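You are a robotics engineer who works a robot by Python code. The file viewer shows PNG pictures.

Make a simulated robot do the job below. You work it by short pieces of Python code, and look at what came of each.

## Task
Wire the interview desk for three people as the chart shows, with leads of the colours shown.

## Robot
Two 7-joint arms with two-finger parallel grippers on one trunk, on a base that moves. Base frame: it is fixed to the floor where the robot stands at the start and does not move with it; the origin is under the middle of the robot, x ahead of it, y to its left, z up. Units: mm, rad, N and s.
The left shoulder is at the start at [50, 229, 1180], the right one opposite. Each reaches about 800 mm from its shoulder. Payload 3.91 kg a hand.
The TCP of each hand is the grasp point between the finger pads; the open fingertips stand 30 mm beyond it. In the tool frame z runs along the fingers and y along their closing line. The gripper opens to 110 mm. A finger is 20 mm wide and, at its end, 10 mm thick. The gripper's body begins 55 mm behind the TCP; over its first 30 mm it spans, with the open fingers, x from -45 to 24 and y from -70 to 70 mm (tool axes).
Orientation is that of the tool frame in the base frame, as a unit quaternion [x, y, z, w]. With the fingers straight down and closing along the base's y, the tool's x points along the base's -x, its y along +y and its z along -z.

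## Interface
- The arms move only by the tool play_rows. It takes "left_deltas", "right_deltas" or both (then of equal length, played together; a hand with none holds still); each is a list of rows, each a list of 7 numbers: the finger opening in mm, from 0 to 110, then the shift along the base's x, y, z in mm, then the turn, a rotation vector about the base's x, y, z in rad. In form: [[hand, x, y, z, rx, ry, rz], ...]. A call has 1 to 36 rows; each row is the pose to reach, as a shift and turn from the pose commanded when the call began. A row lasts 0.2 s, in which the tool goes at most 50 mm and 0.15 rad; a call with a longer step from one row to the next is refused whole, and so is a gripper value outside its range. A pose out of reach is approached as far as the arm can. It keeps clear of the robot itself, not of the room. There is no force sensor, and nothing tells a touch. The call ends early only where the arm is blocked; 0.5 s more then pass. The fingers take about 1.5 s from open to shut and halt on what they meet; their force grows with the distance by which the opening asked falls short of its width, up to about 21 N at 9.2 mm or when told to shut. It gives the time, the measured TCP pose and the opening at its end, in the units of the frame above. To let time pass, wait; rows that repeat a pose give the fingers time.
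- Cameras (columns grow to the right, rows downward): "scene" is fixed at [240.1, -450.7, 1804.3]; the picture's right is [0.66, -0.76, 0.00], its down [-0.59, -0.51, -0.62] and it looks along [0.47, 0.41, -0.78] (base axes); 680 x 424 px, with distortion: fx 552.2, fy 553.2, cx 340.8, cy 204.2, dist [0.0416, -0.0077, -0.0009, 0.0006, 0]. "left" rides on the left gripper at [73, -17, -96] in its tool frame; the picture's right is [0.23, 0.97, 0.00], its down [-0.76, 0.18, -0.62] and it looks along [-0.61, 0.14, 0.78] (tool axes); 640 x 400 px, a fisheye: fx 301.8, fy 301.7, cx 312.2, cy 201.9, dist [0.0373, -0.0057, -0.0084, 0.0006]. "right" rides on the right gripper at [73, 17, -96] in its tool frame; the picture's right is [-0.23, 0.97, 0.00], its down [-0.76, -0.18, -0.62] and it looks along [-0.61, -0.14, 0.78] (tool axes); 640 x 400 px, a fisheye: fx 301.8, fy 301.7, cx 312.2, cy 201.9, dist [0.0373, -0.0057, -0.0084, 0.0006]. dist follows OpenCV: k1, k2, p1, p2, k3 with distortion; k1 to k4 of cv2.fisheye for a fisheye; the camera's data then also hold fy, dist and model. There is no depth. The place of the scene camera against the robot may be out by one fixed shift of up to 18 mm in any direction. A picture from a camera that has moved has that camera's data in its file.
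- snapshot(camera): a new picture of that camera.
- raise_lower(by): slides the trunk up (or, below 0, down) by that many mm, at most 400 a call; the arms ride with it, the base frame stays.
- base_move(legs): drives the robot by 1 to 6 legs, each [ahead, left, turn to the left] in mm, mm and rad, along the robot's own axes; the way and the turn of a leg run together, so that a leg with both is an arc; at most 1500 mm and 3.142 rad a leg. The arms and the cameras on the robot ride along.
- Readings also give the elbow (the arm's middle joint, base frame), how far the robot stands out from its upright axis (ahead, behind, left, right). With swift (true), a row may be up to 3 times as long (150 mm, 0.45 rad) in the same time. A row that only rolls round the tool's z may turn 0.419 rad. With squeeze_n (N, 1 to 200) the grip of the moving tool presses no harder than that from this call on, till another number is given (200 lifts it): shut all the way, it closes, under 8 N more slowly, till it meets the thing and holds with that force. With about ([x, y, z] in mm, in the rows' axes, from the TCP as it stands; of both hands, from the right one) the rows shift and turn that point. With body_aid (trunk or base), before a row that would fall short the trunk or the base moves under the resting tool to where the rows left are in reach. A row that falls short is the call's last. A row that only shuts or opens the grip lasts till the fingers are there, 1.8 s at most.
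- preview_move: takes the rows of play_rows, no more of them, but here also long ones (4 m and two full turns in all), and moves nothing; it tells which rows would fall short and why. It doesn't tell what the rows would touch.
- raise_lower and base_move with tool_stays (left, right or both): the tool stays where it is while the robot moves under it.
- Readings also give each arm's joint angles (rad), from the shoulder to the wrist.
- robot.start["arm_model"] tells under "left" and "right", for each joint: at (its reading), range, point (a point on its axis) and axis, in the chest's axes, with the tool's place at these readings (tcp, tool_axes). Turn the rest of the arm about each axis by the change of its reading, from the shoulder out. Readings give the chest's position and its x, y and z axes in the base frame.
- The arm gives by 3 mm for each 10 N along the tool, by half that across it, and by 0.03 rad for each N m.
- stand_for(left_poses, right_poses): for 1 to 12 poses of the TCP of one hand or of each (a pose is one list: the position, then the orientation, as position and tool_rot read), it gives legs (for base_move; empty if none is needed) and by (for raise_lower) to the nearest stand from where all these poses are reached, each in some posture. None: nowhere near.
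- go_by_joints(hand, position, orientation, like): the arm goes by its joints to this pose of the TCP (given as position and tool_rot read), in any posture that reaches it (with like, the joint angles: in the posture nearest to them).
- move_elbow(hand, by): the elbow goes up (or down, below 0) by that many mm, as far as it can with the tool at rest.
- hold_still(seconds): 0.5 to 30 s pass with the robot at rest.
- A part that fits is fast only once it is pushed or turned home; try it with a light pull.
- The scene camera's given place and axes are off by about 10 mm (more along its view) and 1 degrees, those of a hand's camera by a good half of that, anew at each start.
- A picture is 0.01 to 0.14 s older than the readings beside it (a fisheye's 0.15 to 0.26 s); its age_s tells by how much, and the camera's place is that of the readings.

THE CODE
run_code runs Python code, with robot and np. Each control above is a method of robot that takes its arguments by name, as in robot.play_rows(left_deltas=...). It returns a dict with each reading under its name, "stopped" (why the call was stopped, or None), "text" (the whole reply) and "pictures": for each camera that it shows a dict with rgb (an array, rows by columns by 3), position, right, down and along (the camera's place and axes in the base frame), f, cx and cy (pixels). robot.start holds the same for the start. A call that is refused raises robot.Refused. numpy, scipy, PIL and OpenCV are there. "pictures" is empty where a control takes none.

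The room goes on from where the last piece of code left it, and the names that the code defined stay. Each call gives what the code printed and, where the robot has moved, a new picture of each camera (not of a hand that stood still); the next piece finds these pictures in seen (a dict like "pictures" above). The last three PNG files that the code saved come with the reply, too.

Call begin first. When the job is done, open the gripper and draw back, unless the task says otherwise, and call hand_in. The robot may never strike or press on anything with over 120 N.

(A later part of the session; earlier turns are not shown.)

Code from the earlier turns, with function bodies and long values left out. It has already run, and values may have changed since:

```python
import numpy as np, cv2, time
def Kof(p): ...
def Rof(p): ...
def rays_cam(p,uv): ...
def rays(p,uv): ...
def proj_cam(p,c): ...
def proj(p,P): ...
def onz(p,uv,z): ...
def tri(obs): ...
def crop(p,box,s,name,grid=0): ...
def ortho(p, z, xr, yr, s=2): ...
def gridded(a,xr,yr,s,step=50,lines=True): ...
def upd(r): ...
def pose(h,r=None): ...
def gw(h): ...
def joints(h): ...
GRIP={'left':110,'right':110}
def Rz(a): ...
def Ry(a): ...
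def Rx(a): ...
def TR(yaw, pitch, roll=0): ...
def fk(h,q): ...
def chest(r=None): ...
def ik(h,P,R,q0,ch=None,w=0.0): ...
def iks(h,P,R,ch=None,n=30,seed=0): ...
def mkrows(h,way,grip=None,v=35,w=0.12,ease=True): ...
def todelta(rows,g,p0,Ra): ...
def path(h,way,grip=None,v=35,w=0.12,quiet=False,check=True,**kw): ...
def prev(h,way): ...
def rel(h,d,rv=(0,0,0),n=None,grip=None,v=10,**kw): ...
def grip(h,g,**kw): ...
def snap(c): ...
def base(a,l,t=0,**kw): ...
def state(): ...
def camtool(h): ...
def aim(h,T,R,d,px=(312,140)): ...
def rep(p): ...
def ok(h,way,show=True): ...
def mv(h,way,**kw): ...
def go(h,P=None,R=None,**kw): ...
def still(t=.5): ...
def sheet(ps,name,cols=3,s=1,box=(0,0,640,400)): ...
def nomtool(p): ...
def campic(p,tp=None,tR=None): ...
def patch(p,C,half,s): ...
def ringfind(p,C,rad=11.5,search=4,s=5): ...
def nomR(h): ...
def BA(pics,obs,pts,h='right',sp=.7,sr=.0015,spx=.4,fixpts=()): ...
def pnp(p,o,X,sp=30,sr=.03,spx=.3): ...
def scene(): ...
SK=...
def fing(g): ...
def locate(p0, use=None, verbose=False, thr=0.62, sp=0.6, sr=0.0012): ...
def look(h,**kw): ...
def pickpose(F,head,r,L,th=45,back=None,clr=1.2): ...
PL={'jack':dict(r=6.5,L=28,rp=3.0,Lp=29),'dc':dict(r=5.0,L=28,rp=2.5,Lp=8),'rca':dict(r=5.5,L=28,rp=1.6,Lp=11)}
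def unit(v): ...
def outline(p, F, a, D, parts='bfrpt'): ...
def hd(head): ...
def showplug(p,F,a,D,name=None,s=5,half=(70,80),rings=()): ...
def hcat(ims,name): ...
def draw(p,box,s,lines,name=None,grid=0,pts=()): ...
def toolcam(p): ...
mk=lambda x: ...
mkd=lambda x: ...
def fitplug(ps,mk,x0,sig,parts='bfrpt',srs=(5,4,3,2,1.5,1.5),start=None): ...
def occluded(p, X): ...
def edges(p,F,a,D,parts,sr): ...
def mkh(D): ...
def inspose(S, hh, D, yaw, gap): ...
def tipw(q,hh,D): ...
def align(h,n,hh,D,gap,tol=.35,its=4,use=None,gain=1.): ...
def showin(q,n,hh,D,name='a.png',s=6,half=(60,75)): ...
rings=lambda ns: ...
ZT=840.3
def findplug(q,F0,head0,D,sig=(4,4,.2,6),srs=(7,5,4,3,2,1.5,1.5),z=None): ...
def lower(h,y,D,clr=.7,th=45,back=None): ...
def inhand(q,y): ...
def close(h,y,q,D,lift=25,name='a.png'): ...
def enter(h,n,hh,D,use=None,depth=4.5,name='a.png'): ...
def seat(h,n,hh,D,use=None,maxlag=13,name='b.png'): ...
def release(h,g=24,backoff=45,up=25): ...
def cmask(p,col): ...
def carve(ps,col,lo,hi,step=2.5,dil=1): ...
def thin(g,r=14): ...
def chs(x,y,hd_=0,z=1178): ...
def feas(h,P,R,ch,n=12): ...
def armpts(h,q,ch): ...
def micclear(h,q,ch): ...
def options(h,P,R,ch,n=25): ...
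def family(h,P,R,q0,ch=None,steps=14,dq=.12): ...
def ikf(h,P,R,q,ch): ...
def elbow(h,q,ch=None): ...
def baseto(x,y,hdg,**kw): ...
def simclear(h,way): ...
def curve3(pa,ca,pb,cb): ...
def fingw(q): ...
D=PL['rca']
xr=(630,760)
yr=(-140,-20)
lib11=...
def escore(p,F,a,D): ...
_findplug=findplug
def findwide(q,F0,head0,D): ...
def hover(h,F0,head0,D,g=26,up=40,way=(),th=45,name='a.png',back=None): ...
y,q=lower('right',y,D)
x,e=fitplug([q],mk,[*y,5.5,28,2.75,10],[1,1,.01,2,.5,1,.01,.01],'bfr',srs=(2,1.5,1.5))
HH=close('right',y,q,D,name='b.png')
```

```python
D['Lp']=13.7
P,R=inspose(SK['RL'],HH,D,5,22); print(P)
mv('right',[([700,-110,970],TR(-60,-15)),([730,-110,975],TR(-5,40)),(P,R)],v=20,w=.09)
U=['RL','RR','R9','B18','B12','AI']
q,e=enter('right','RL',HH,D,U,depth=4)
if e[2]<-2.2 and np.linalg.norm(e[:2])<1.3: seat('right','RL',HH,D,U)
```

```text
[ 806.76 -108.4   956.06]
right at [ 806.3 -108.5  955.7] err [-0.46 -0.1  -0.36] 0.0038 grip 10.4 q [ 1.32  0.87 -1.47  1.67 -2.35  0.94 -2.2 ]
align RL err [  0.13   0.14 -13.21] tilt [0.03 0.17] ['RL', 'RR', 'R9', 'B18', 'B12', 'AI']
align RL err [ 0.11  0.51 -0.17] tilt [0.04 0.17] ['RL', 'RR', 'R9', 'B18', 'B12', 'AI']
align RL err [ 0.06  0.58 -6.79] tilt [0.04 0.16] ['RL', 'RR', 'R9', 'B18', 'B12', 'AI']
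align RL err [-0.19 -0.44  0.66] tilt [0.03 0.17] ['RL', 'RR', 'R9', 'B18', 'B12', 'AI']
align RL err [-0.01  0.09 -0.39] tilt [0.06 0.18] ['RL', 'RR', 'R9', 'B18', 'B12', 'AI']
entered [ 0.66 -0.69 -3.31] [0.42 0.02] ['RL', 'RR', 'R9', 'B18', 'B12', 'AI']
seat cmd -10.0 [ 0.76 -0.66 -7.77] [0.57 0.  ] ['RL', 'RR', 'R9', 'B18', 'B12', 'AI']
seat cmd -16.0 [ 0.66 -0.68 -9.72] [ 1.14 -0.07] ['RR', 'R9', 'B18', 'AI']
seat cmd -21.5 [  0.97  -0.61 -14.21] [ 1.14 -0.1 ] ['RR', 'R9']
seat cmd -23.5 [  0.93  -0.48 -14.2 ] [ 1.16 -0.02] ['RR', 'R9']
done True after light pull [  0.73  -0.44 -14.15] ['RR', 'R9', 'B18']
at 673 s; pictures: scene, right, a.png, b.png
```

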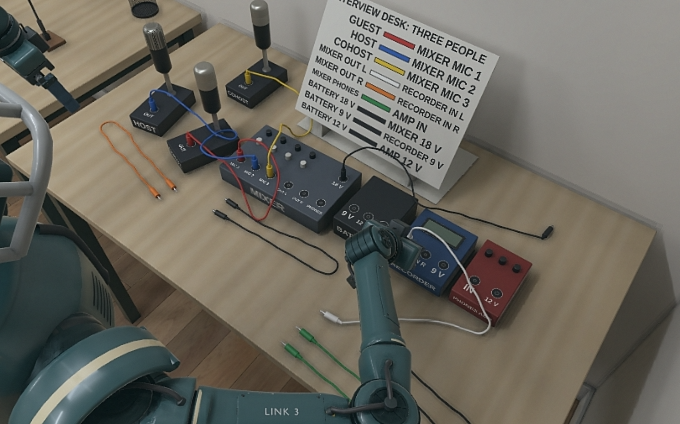

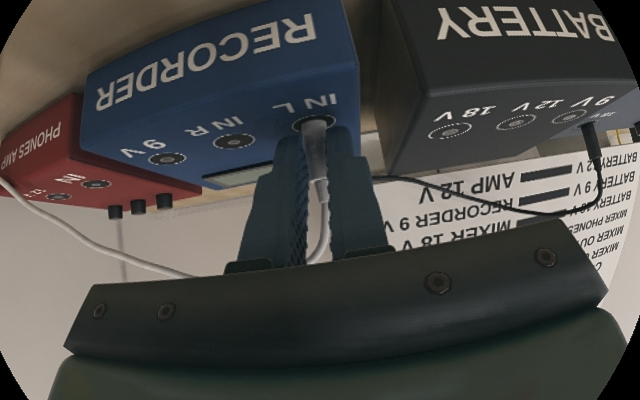

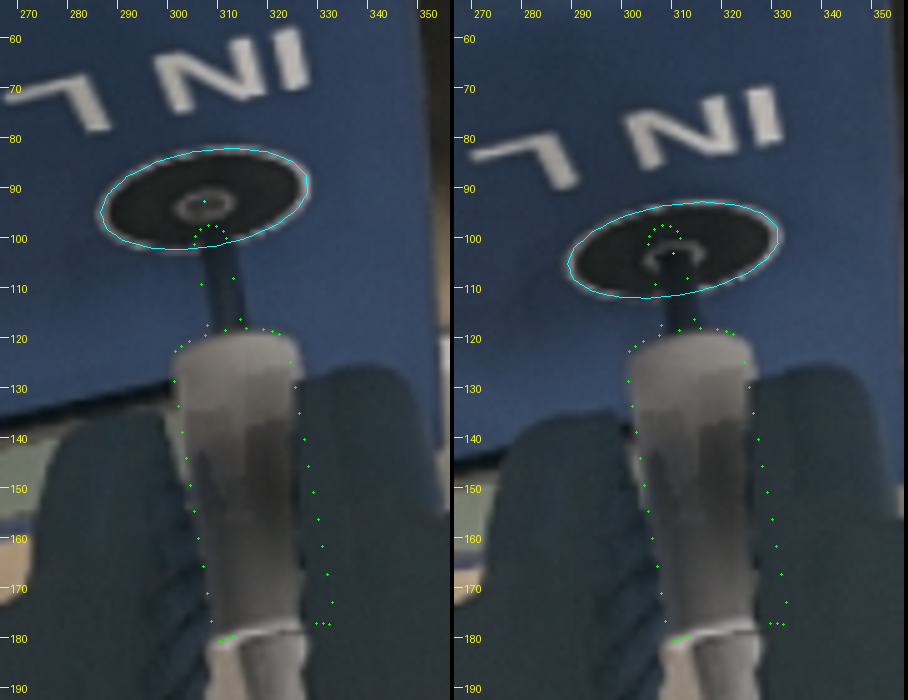

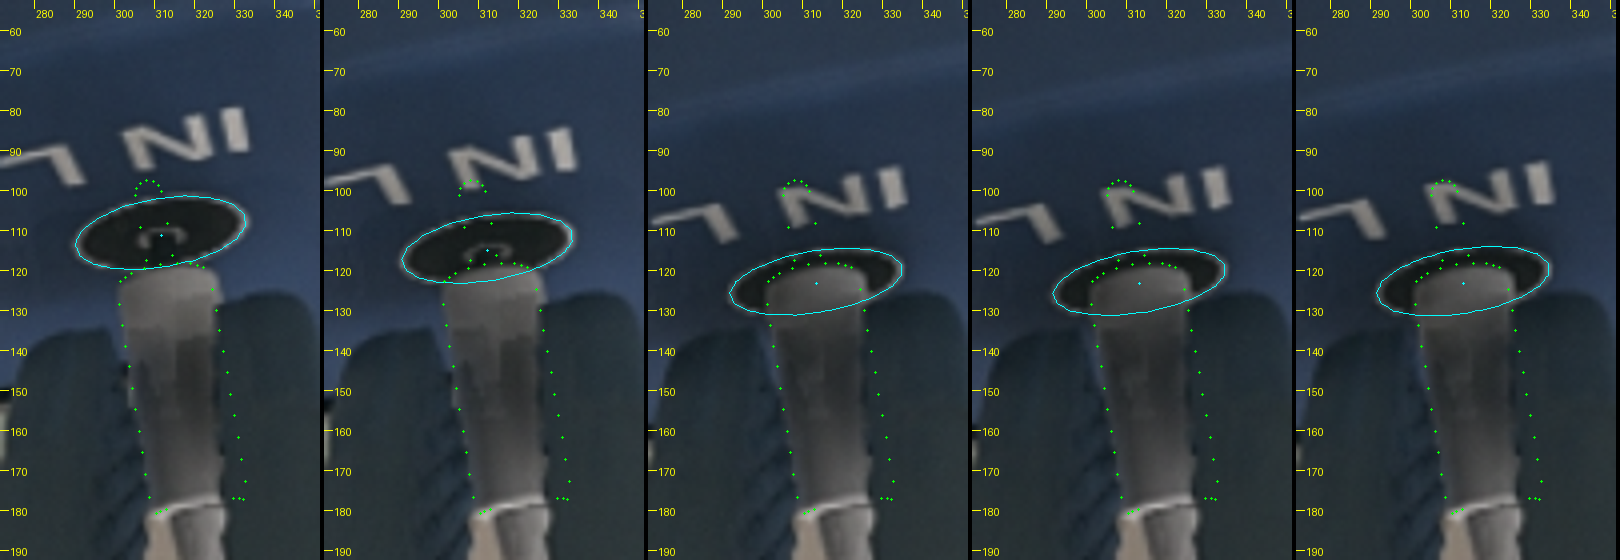

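```python
D['Lp']=14
q=release('right',g=22)
mv('right',[([700,-100,1020],TR(-10,20)),([610,-130,990],TR(-85,-45))])
q=look('right',verbose=True); xr=(490,760);yr=(-200,80)
gridded(ortho(q,ZT+5.5,xr,yr,4),xr,yr,4,20,False).save('b.png')
```

```text
right at [ 608.7 -131.5  988.7] err [-1.3 -1.5 -1.3] 0.0068 grip 22.5 q [ 1.11  1.26 -1.18  1.77 -0.96  1.27 -1.3 ]
locate ['B12', 'B18', 'B9', 'R9', 'RR'] corr [-0.66  0.73 -0.46] [0.92 0.67 0.09] res 0.08549999999999999
at 683 s; pictures: scene, right, b.png
```

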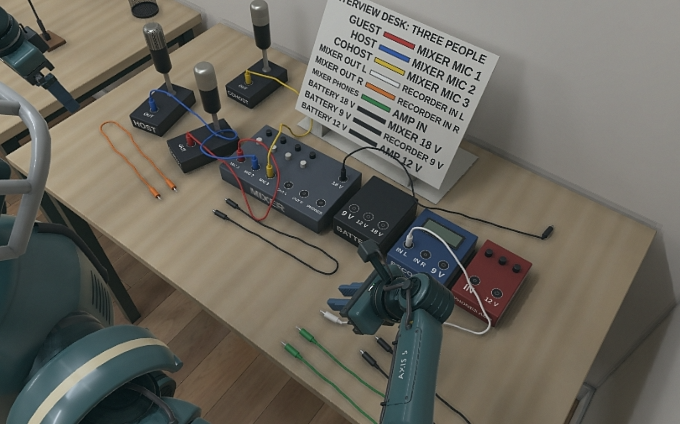

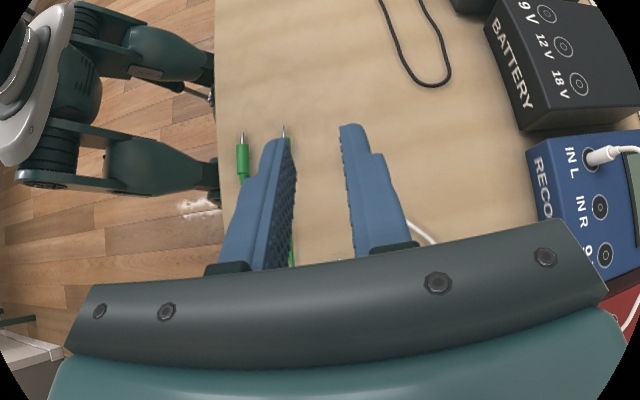

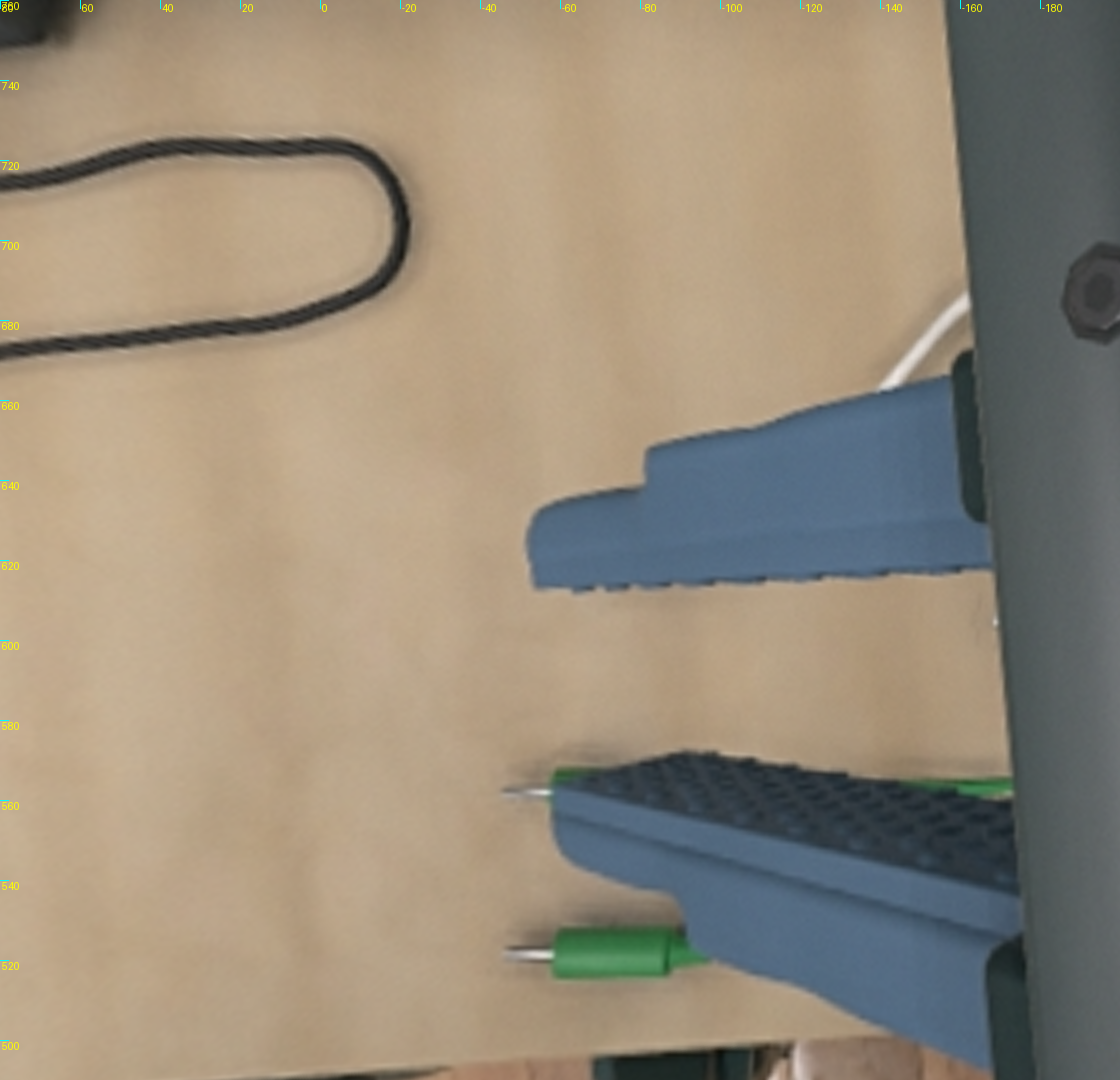

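```python
import inspect
print(state())
```

```text
left [ 504.4  484.1 1170.4] z [ 0.26 -0.   -0.97] g 99.8 q [ 2.22  1.5  -1.53  2.22 -1.28  1.89 -2.38] elb [272.5, 668.6, 1201.4]
right [ 608.9 -131.7  988.4] z [-0.06  0.71 -0.71] g 22.5 q [ 1.11  1.26 -1.18  1.77 -0.96  1.28 -1.3 ] elb [348.8, -389.0, 1132.0]
base [191.4, 128.2, 0.009] chest [190.0, 129.4, 1175.4] [481.0, 295.0, 599.0, 583.0] [-393.0, 110.0]
None
at 683 s; pictures: none, as the robot has not moved
```

```python
import glob,re
src=''
for i in range(1,12):
    try: src+=open(f'lib{i}.py').read()+'\n'
    except Exception as e: print(i,e)
def showsrc(n):
    ms=list(re.finditer(r'^def '+n+r'\(.*?(?=^\S)',src+'\nX',re.S|re.M))
    print(ms[-1].group(0) if ms else n+' not found')
for n in ['hover','lower','close','inspose','enter','seat','release','findwide','TR','mv','baseto','crop','ortho','gridded']: showsrc(n)
s=scene()
crop(s,(230,230,450,400),5,'a.png')
```

```text
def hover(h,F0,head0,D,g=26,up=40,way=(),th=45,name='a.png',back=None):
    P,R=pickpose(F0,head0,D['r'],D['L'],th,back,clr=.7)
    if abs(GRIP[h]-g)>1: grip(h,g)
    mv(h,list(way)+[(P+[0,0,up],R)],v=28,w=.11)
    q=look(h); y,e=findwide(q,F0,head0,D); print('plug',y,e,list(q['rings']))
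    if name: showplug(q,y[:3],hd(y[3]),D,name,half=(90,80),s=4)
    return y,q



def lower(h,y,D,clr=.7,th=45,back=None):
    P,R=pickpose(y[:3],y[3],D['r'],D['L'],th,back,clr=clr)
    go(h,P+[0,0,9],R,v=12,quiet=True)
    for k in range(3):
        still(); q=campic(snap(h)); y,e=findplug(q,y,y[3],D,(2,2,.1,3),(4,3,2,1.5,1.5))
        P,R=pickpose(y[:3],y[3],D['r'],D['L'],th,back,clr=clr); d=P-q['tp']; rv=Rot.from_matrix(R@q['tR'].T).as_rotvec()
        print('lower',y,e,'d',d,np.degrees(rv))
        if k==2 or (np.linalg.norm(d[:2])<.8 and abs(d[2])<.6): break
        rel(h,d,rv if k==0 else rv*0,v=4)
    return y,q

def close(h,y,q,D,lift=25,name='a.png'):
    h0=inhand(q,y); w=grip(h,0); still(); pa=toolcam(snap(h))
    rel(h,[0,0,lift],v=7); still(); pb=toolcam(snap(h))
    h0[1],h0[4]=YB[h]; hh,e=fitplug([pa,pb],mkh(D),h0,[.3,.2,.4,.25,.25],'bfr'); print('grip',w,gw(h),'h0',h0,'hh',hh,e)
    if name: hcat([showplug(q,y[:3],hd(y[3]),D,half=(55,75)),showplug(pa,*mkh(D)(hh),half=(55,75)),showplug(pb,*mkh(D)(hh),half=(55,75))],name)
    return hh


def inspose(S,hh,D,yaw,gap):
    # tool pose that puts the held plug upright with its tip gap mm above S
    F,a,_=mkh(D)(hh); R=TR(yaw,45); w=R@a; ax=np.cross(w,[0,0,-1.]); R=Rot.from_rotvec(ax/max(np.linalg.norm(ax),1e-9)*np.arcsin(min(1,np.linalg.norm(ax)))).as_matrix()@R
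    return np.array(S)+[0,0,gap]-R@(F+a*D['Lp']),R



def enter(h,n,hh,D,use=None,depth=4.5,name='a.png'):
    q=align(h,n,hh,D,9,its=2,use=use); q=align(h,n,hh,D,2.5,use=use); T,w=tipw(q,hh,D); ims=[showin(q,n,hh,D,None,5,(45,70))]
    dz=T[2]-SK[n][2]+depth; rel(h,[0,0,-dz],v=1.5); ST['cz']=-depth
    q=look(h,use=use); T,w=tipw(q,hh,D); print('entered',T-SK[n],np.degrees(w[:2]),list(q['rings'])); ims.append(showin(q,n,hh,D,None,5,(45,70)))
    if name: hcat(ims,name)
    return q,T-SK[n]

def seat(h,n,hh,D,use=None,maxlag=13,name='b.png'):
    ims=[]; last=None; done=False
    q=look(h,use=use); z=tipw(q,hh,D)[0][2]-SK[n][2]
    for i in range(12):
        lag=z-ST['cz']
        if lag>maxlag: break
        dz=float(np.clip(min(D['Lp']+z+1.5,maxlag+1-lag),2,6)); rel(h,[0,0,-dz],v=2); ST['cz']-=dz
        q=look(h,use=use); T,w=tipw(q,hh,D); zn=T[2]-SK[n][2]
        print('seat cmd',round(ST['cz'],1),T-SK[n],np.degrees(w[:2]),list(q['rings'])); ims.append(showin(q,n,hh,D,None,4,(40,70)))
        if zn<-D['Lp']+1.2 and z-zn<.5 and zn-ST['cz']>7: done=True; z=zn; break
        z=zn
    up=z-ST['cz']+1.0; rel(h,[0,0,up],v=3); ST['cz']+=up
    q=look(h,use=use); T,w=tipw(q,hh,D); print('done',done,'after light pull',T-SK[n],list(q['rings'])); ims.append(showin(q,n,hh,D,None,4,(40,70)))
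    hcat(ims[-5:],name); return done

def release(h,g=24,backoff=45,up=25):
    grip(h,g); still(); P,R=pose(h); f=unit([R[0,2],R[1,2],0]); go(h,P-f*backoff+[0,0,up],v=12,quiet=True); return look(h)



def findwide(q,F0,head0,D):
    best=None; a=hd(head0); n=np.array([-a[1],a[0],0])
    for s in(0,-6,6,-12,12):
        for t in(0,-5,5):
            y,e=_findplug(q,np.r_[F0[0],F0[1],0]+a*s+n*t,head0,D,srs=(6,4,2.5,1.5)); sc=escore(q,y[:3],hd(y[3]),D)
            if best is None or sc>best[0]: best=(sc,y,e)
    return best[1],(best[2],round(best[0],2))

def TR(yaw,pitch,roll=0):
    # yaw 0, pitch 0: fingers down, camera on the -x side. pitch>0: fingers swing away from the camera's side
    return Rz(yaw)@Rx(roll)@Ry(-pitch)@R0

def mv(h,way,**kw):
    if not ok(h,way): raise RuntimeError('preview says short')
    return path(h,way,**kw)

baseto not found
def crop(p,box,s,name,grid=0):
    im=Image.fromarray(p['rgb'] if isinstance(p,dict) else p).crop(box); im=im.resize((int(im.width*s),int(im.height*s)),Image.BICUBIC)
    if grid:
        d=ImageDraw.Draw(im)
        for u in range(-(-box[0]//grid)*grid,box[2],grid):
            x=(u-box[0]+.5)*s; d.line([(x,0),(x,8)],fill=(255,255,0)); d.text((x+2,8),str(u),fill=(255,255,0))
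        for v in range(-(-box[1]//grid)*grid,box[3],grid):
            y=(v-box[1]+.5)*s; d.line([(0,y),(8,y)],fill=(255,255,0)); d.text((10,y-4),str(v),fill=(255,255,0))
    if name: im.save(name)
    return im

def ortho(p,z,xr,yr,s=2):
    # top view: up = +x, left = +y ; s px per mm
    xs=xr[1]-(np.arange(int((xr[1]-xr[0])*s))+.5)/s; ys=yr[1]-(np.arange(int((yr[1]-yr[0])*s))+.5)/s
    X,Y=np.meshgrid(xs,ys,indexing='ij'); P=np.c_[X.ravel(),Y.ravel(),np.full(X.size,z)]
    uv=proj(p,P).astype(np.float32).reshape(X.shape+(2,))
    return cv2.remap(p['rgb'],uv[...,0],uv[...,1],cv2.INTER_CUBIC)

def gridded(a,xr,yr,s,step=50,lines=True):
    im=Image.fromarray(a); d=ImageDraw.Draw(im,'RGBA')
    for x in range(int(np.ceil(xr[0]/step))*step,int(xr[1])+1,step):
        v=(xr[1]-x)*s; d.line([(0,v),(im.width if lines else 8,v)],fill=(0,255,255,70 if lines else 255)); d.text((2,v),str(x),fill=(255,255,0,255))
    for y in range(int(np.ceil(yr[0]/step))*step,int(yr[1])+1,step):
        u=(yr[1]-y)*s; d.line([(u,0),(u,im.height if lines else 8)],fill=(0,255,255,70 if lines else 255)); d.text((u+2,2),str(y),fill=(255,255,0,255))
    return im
at 683 s; pictures: a.png
```

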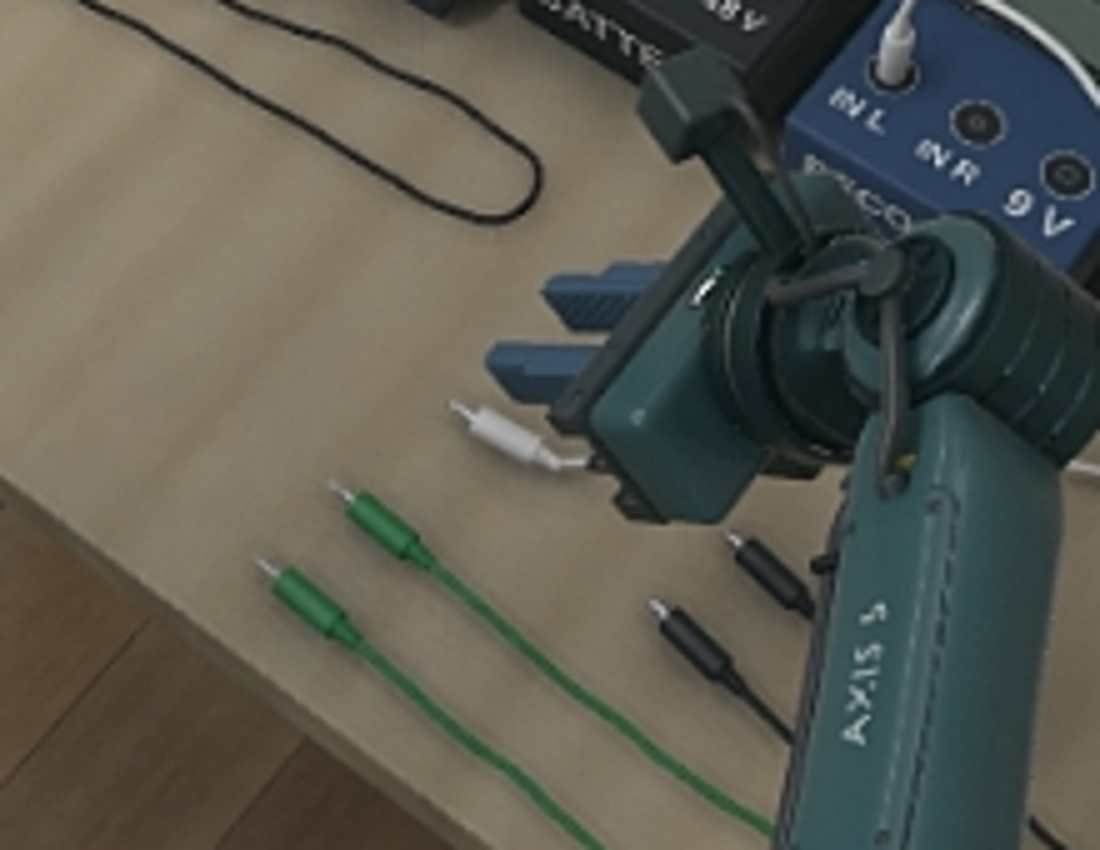

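```python
F=onz(s,(230+477/5-.5,230+417/5-.5),846); B=onz(s,(230+535/5-.5,230+452/5-.5),846)
head=np.degrees(np.arctan2(*(F-B)[1::-1])); print(F,B,head)
D=PL['rca']
y,q=hover('right',F[:2],head,D,g=24)
```

```text
[620.04 -68.22 846.  ] [623.71 -95.   846.  ] 97.79359910768811
right at [ 626.1 -102.1  909.6] err [1.32 0.74 0.32] 0.0052 grip 24.3 q [ 1.04  1.1  -1.28  1.64 -1.03  1.18 -1.41]
plug [618.63 -70.61 845.92  99.73] (0.31, np.float64(2.18)) []
at 686 s; pictures: scene, right, a.png
```

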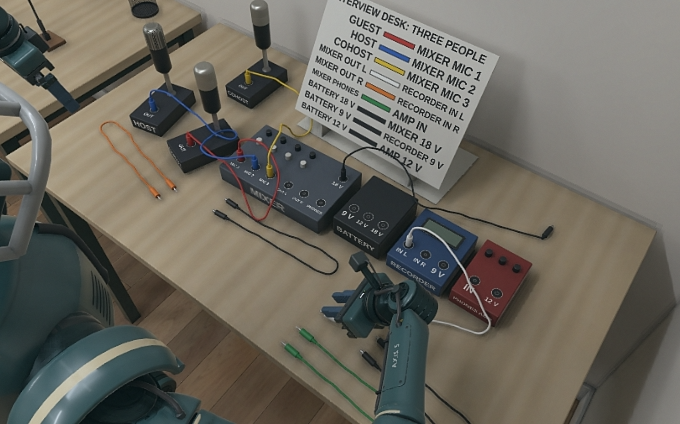

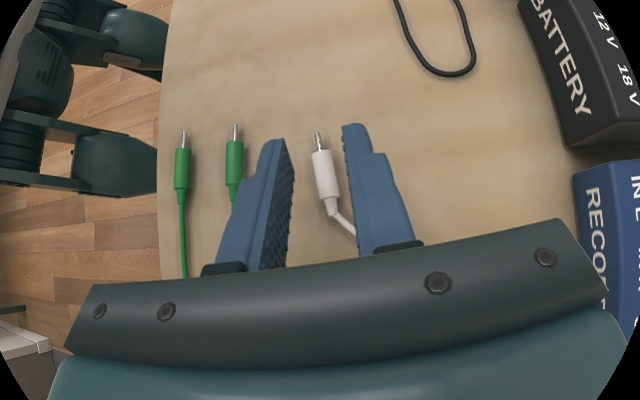

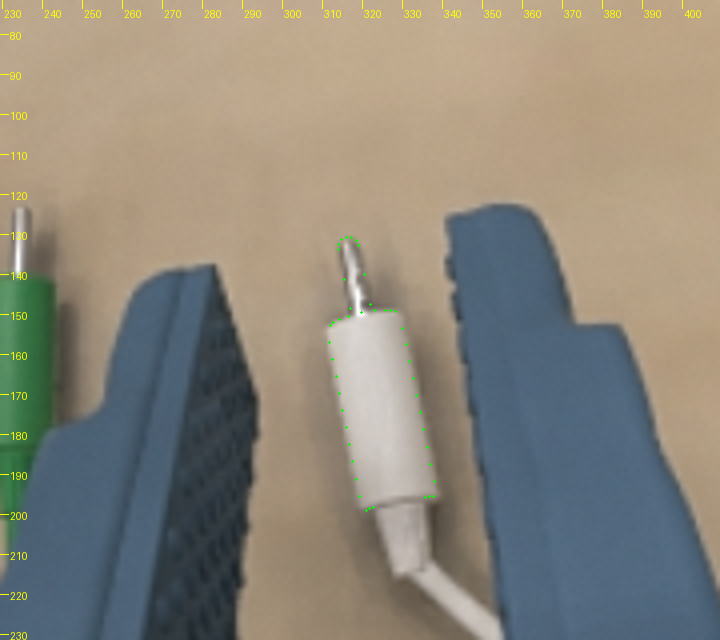

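```python
y,q=lower('right',y,D); HH=close('right',y,q,D,name='b.png')
for yaw in (10,15,20,25):
    P,R=inspose(SK['OL'],HH,D,yaw,22); print(yaw,P, ok('right',[(np.array([640,-20,975]),TR(-60,-15)),(np.array([720,120,990]),TR(-5,40)),(P,R)]))
```

```text
lower [618.24 -71.21 845.9   99.51] 0.53 d [ 0.38 -1.07 -8.35] [ 0.12 -0.02  0.01]
lower [619.17 -70.32 845.9  100.11] 0.45 d [-0.36  0.36 -1.11] [ 0.06 -0.04  0.61]
lower [618.19 -70.69 845.89  99.76] 0.41 d [0.41 0.75 0.45] [ 0.11 -0.03  0.21]
grip 11.1 11.1 h0 [-5.13 -0.1  27.27 45.1   0.2 ] hh [-5.26 -0.27 26.99 45.15  0.07] 0.44
10 [758.55 181.9  961.47] True
15 [758.96 179.95 961.47] True
20 [759.53 178.04 961.47] True
25 [760.27 176.19 961.47] True
at 694 s; pictures: scene, right, b.png
```

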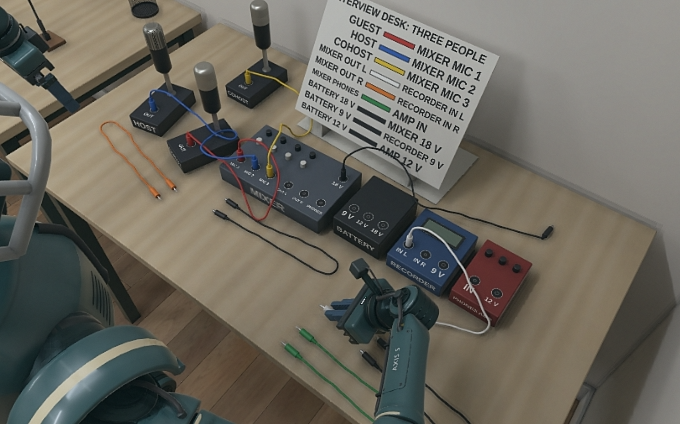

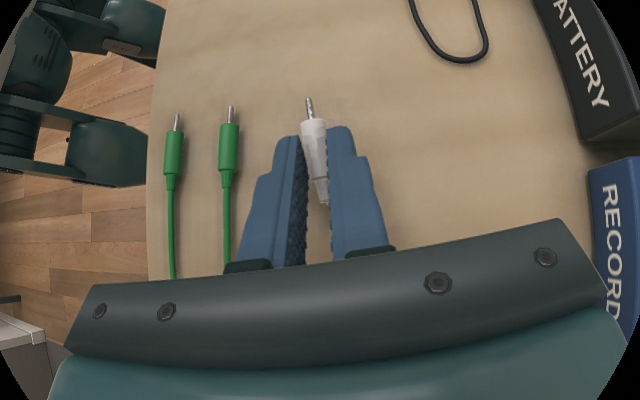

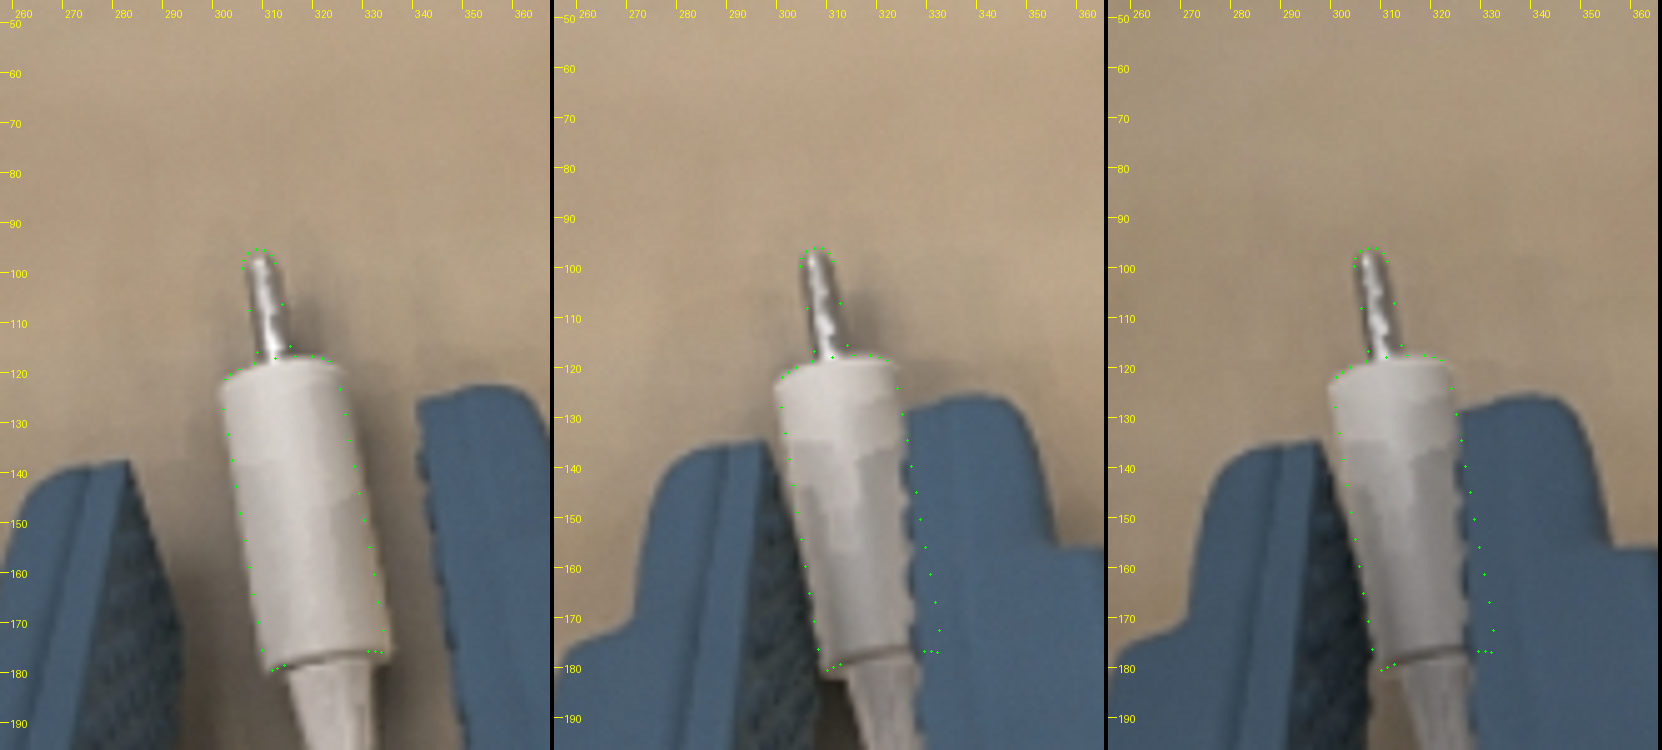

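```python
mv('right',[(np.array([660,-110,1000.]),TR(-60,-15)),(np.array([780,-100,1110.]),TR(-10,35)),(np.array([860,0,1110.]),TR(10,45))],v=20,w=.09)
s=scene(); crop(s,(230,90,560,360),4,'a.png')
```

```text
right at [ 860.6    0.9 1108.3] err [ 0.6  0.9 -1.7] 0.0036 grip 11.1 q [ 1.62  0.52 -1.42  1.37 -2.08  1.14 -2.39]
at 702 s; pictures: scene, right, a.png
```

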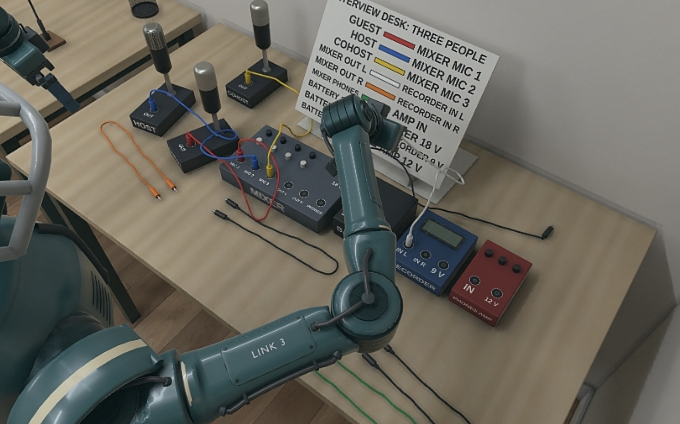

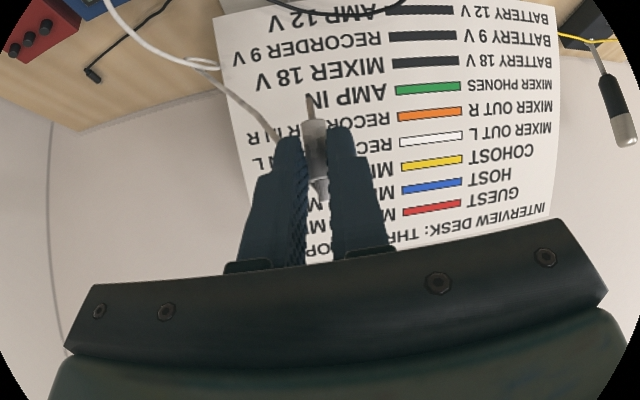

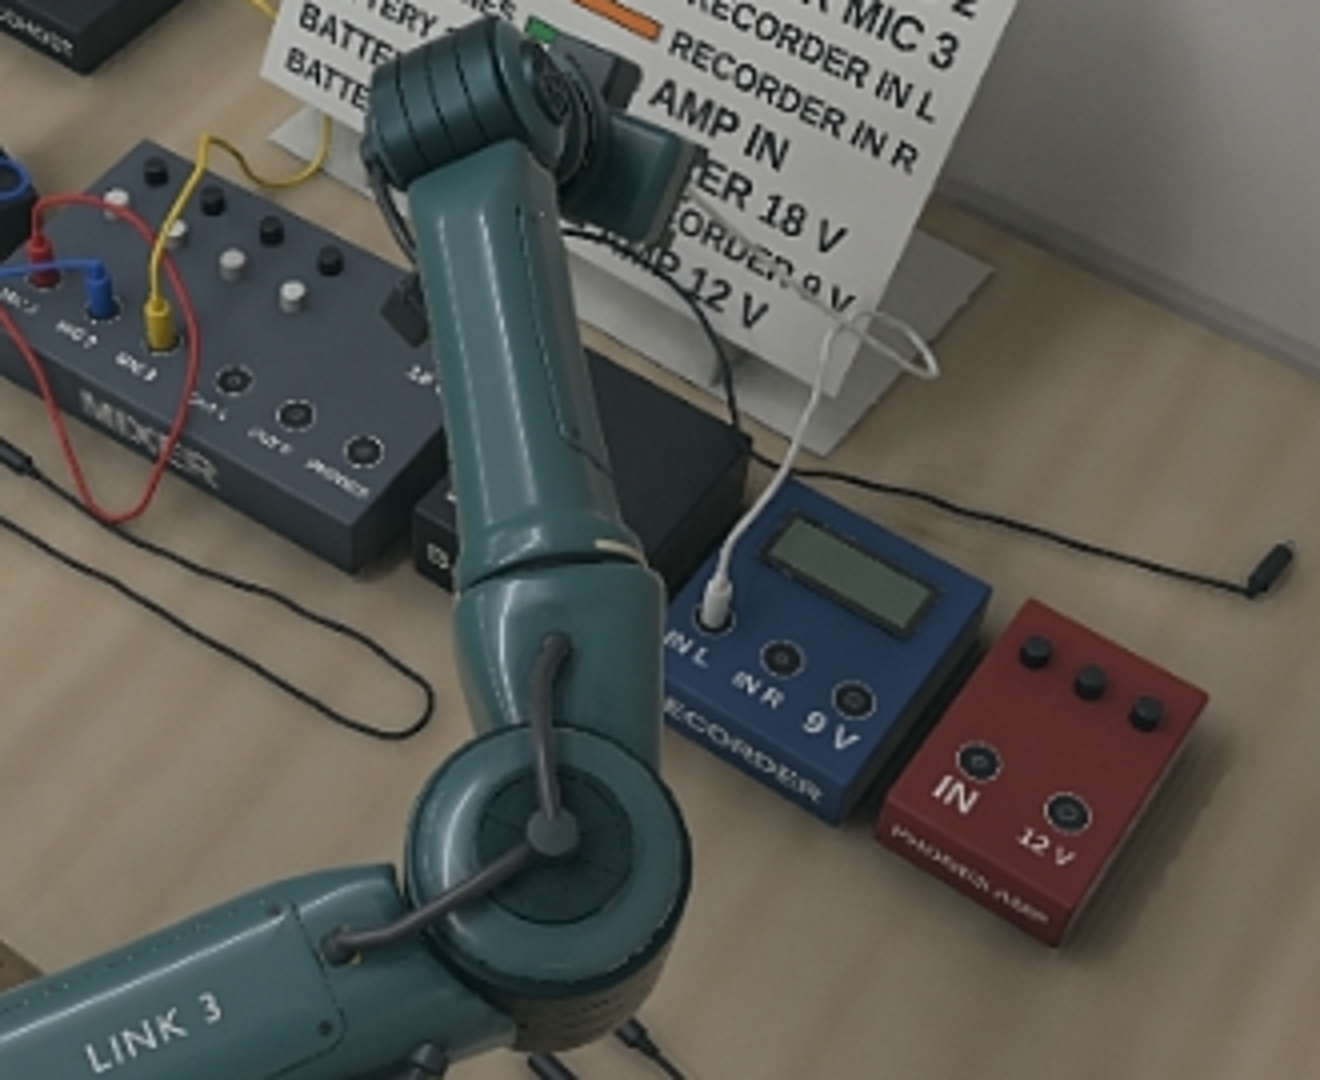

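```python
P,R=inspose(SK['OL'],HH,D,22,22)
mv('right',[(np.array([790,130,1020.]),TR(20,45)),(P+[0,-12,25],R),(P,R)],v=18,w=.09)
q=look('right',verbose=True); print(list(q['rings']), tipw(q,HH,D)[0]-SK['OL'])
s=scene(); crop(s,(200,90,530,360),4,'a.png')
```

```text
right at [760.6 178.  962.9] err [0.79 0.71 1.43] 0.0066 grip 11.1 q [ 1.4   0.26 -1.59  1.56 -2.44  1.09 -2.01]
locate ['B12', 'B9', 'OL', 'OR', 'PH'] corr [-0.17 -1.4   0.63] [-0.96 -0.11 -0.3 ] res 0.06149999999999999
['B12', 'B9', 'OL', 'OR', 'PH'] [-0.3  -0.66 23.1 ]
at 707 s; pictures: scene, right, a.png
```

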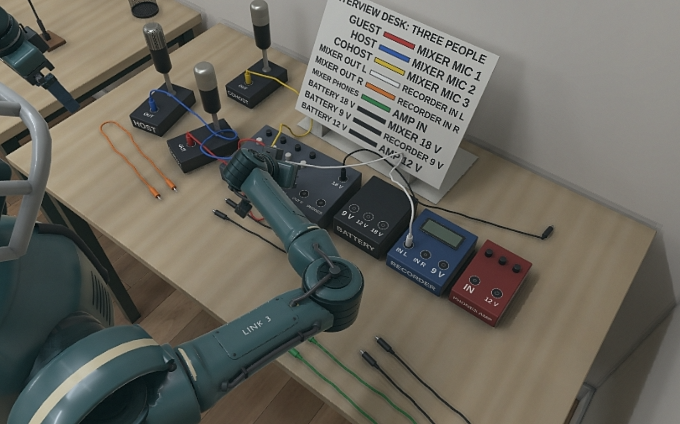

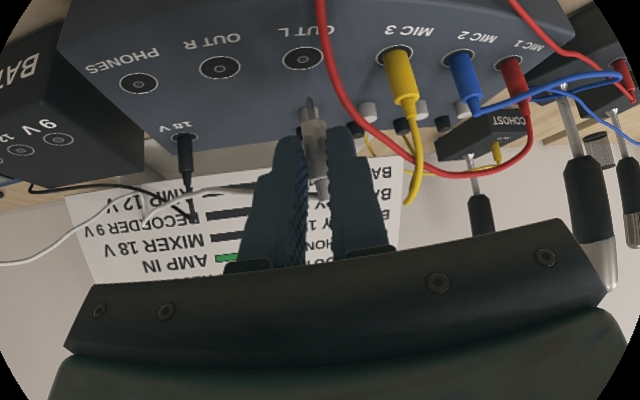

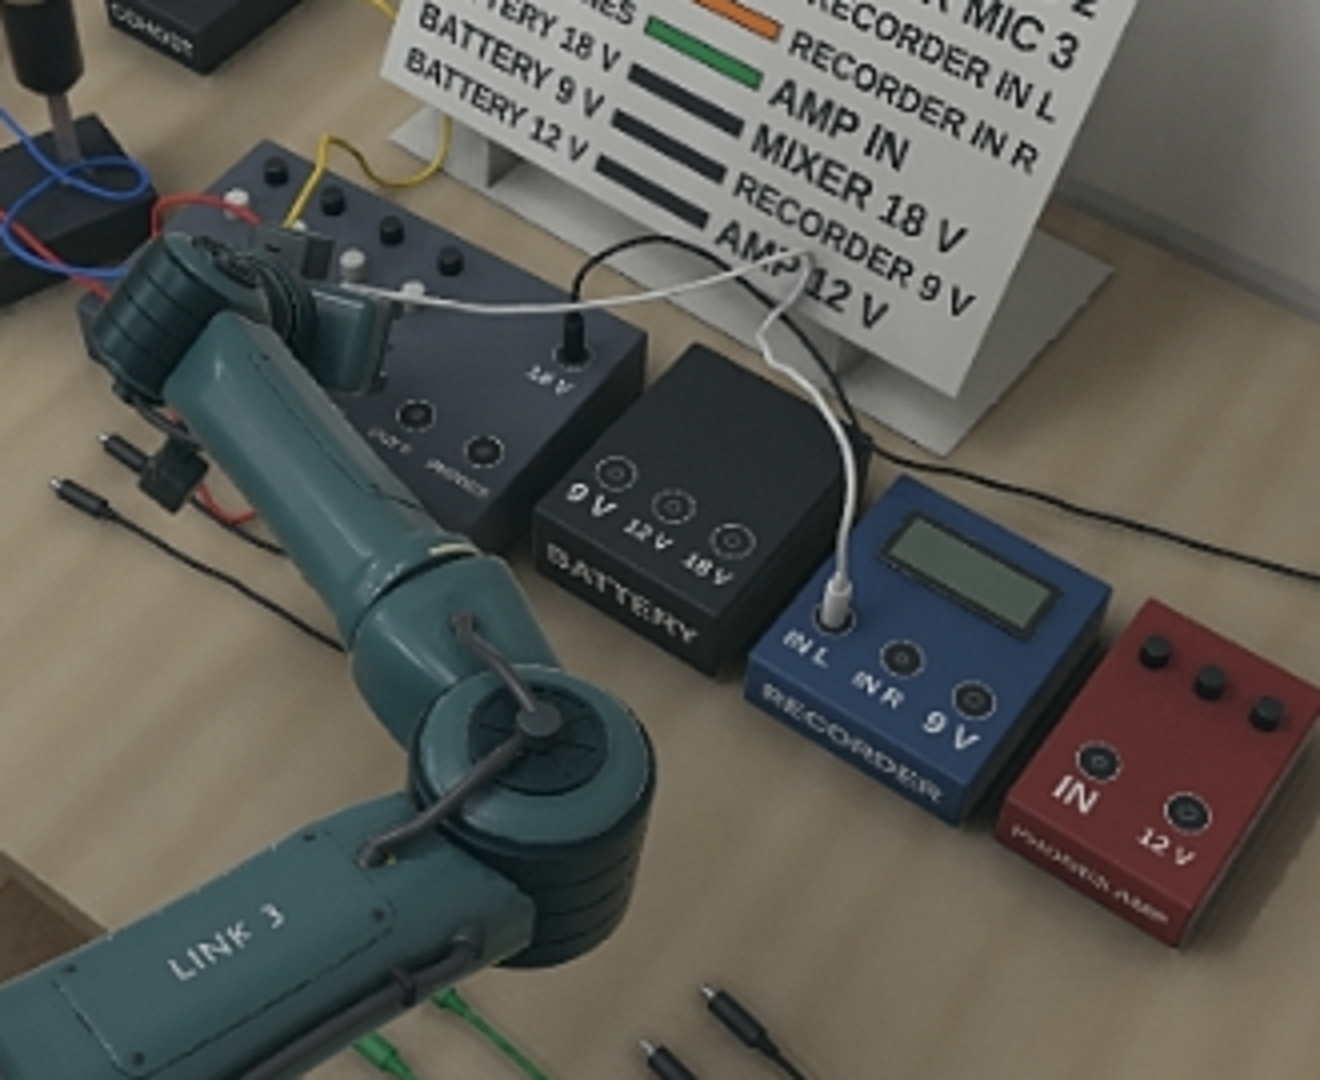

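```python
U=['OL','OR','PH','B9','B12']
q,e=enter('right','OL',HH,D,U,depth=4)
if e[2]<-2.2 and np.linalg.norm(e[:2])<1.3: seat('right','OL',HH,D,U)
```

```text
align OL err [  0.31   0.68 -14.22] tilt [-0.24 -0.23] ['OL', 'OR', 'PH', 'B9', 'B12']
align OL err [-0.01 -0.39 -0.1 ] tilt [-0.21 -0.24] ['OL', 'OR', 'PH', 'B9', 'B12']
align OL err [-0.1  -0.31 -6.79] tilt [-0.2  -0.24] ['OL', 'OR', 'PH', 'B9', 'B12']
align OL err [-0.41 -0.26  0.3 ] tilt [-0.33 -0.27] ['OL', 'OR', 'PH', 'B9', 'B12']
align OL err [0.53 0.46 0.24] tilt [-0.28 -0.27] ['OR', 'PH', 'B9', 'B12']
align OL err [-0.38 -0.27 -0.71] tilt [-0.27 -0.28] ['OR', 'PH', 'B9', 'B12']
entered [ 0.34 -0.26 -3.59] [-0.11 -0.23] ['OR', 'PH', 'B9']
seat cmd -10.0 [ 0.07 -0.3  -8.09] [ 0.06 -0.12] ['OR', 'PH']
seat cmd -16.0 [ 0.22  0.01 -9.95] [0.47 0.1 ] ['OR', 'PH']
seat cmd -21.5 [  0.33   0.06 -14.11] [0.52 0.19] ['OR', 'PH']
seat cmd -23.5 [  0.36   0.09 -14.23] [0.92 0.12] ['OR', 'PH']
done True after light pull [ -0.08  -0.08 -14.09] ['OR', 'PH']
at 722 s; pictures: scene, right, a.png, b.png
```

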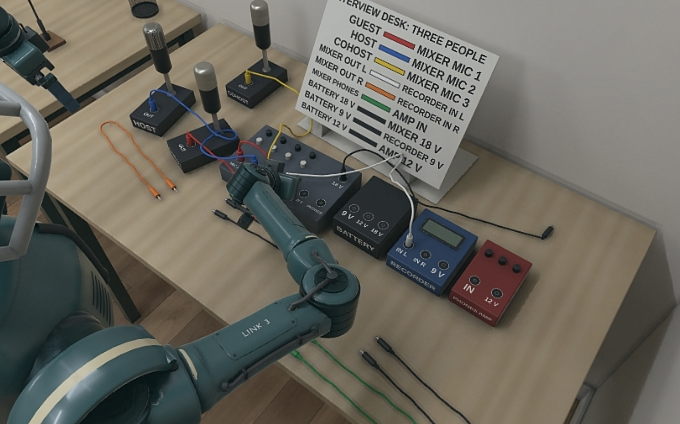

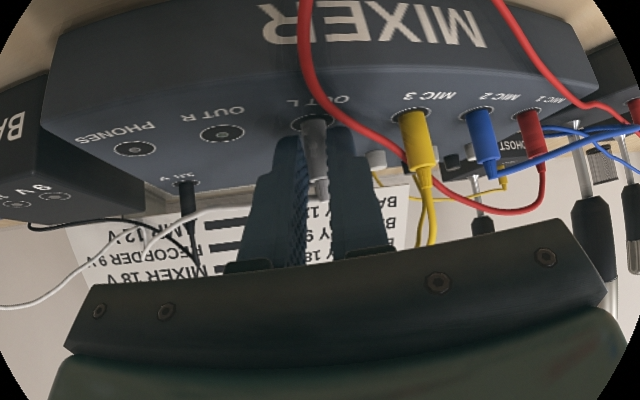

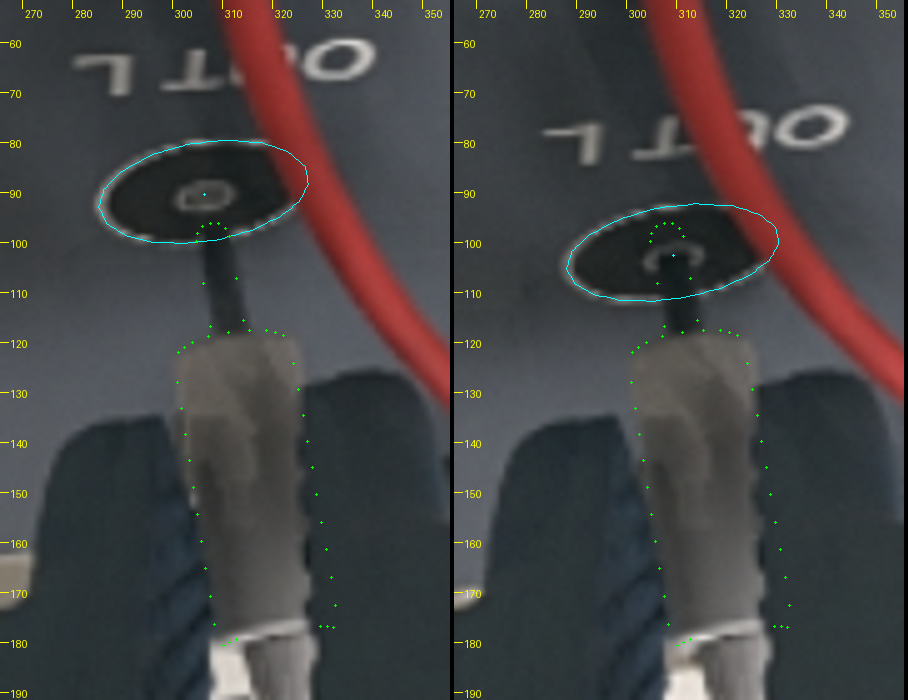

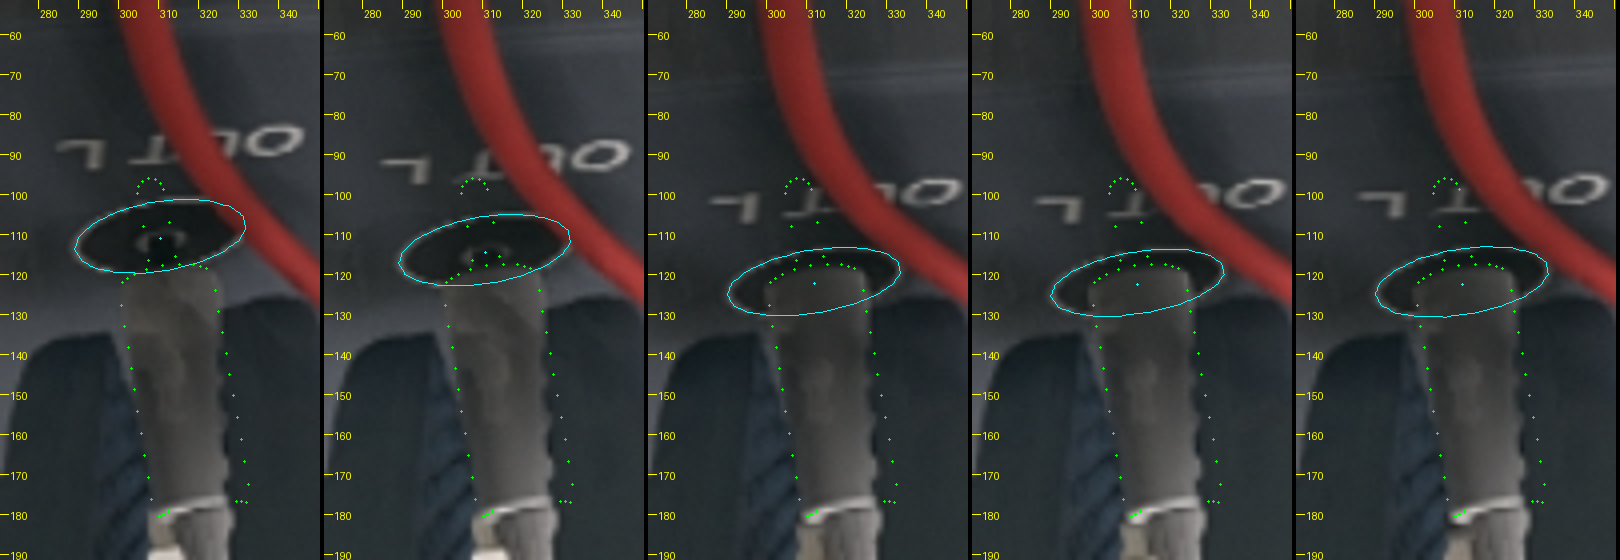

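```python
q=release('right',g=20,backoff=35,up=50)
mv('right',[(np.array([620,20,1080.]),TR(0,20))],v=25,w=.1)
s=scene(); crop(s,(80,60,470,300),4,'a.png')
xr=(430,1000); yr=(-100,800)
gridded(ortho(s,ZT+5.5,xr,yr,2),xr,yr,2,50,True).save('b.png')
```

```text
right at [ 619.6   20.1 1079.2] err [-0.4  0.1 -0.8] 0.0066 grip 19.7 q [ 1.63  0.65 -1.35  2.07 -1.75  1.72 -1.76]
at 729 s; pictures: scene, right, a.png, b.png
```

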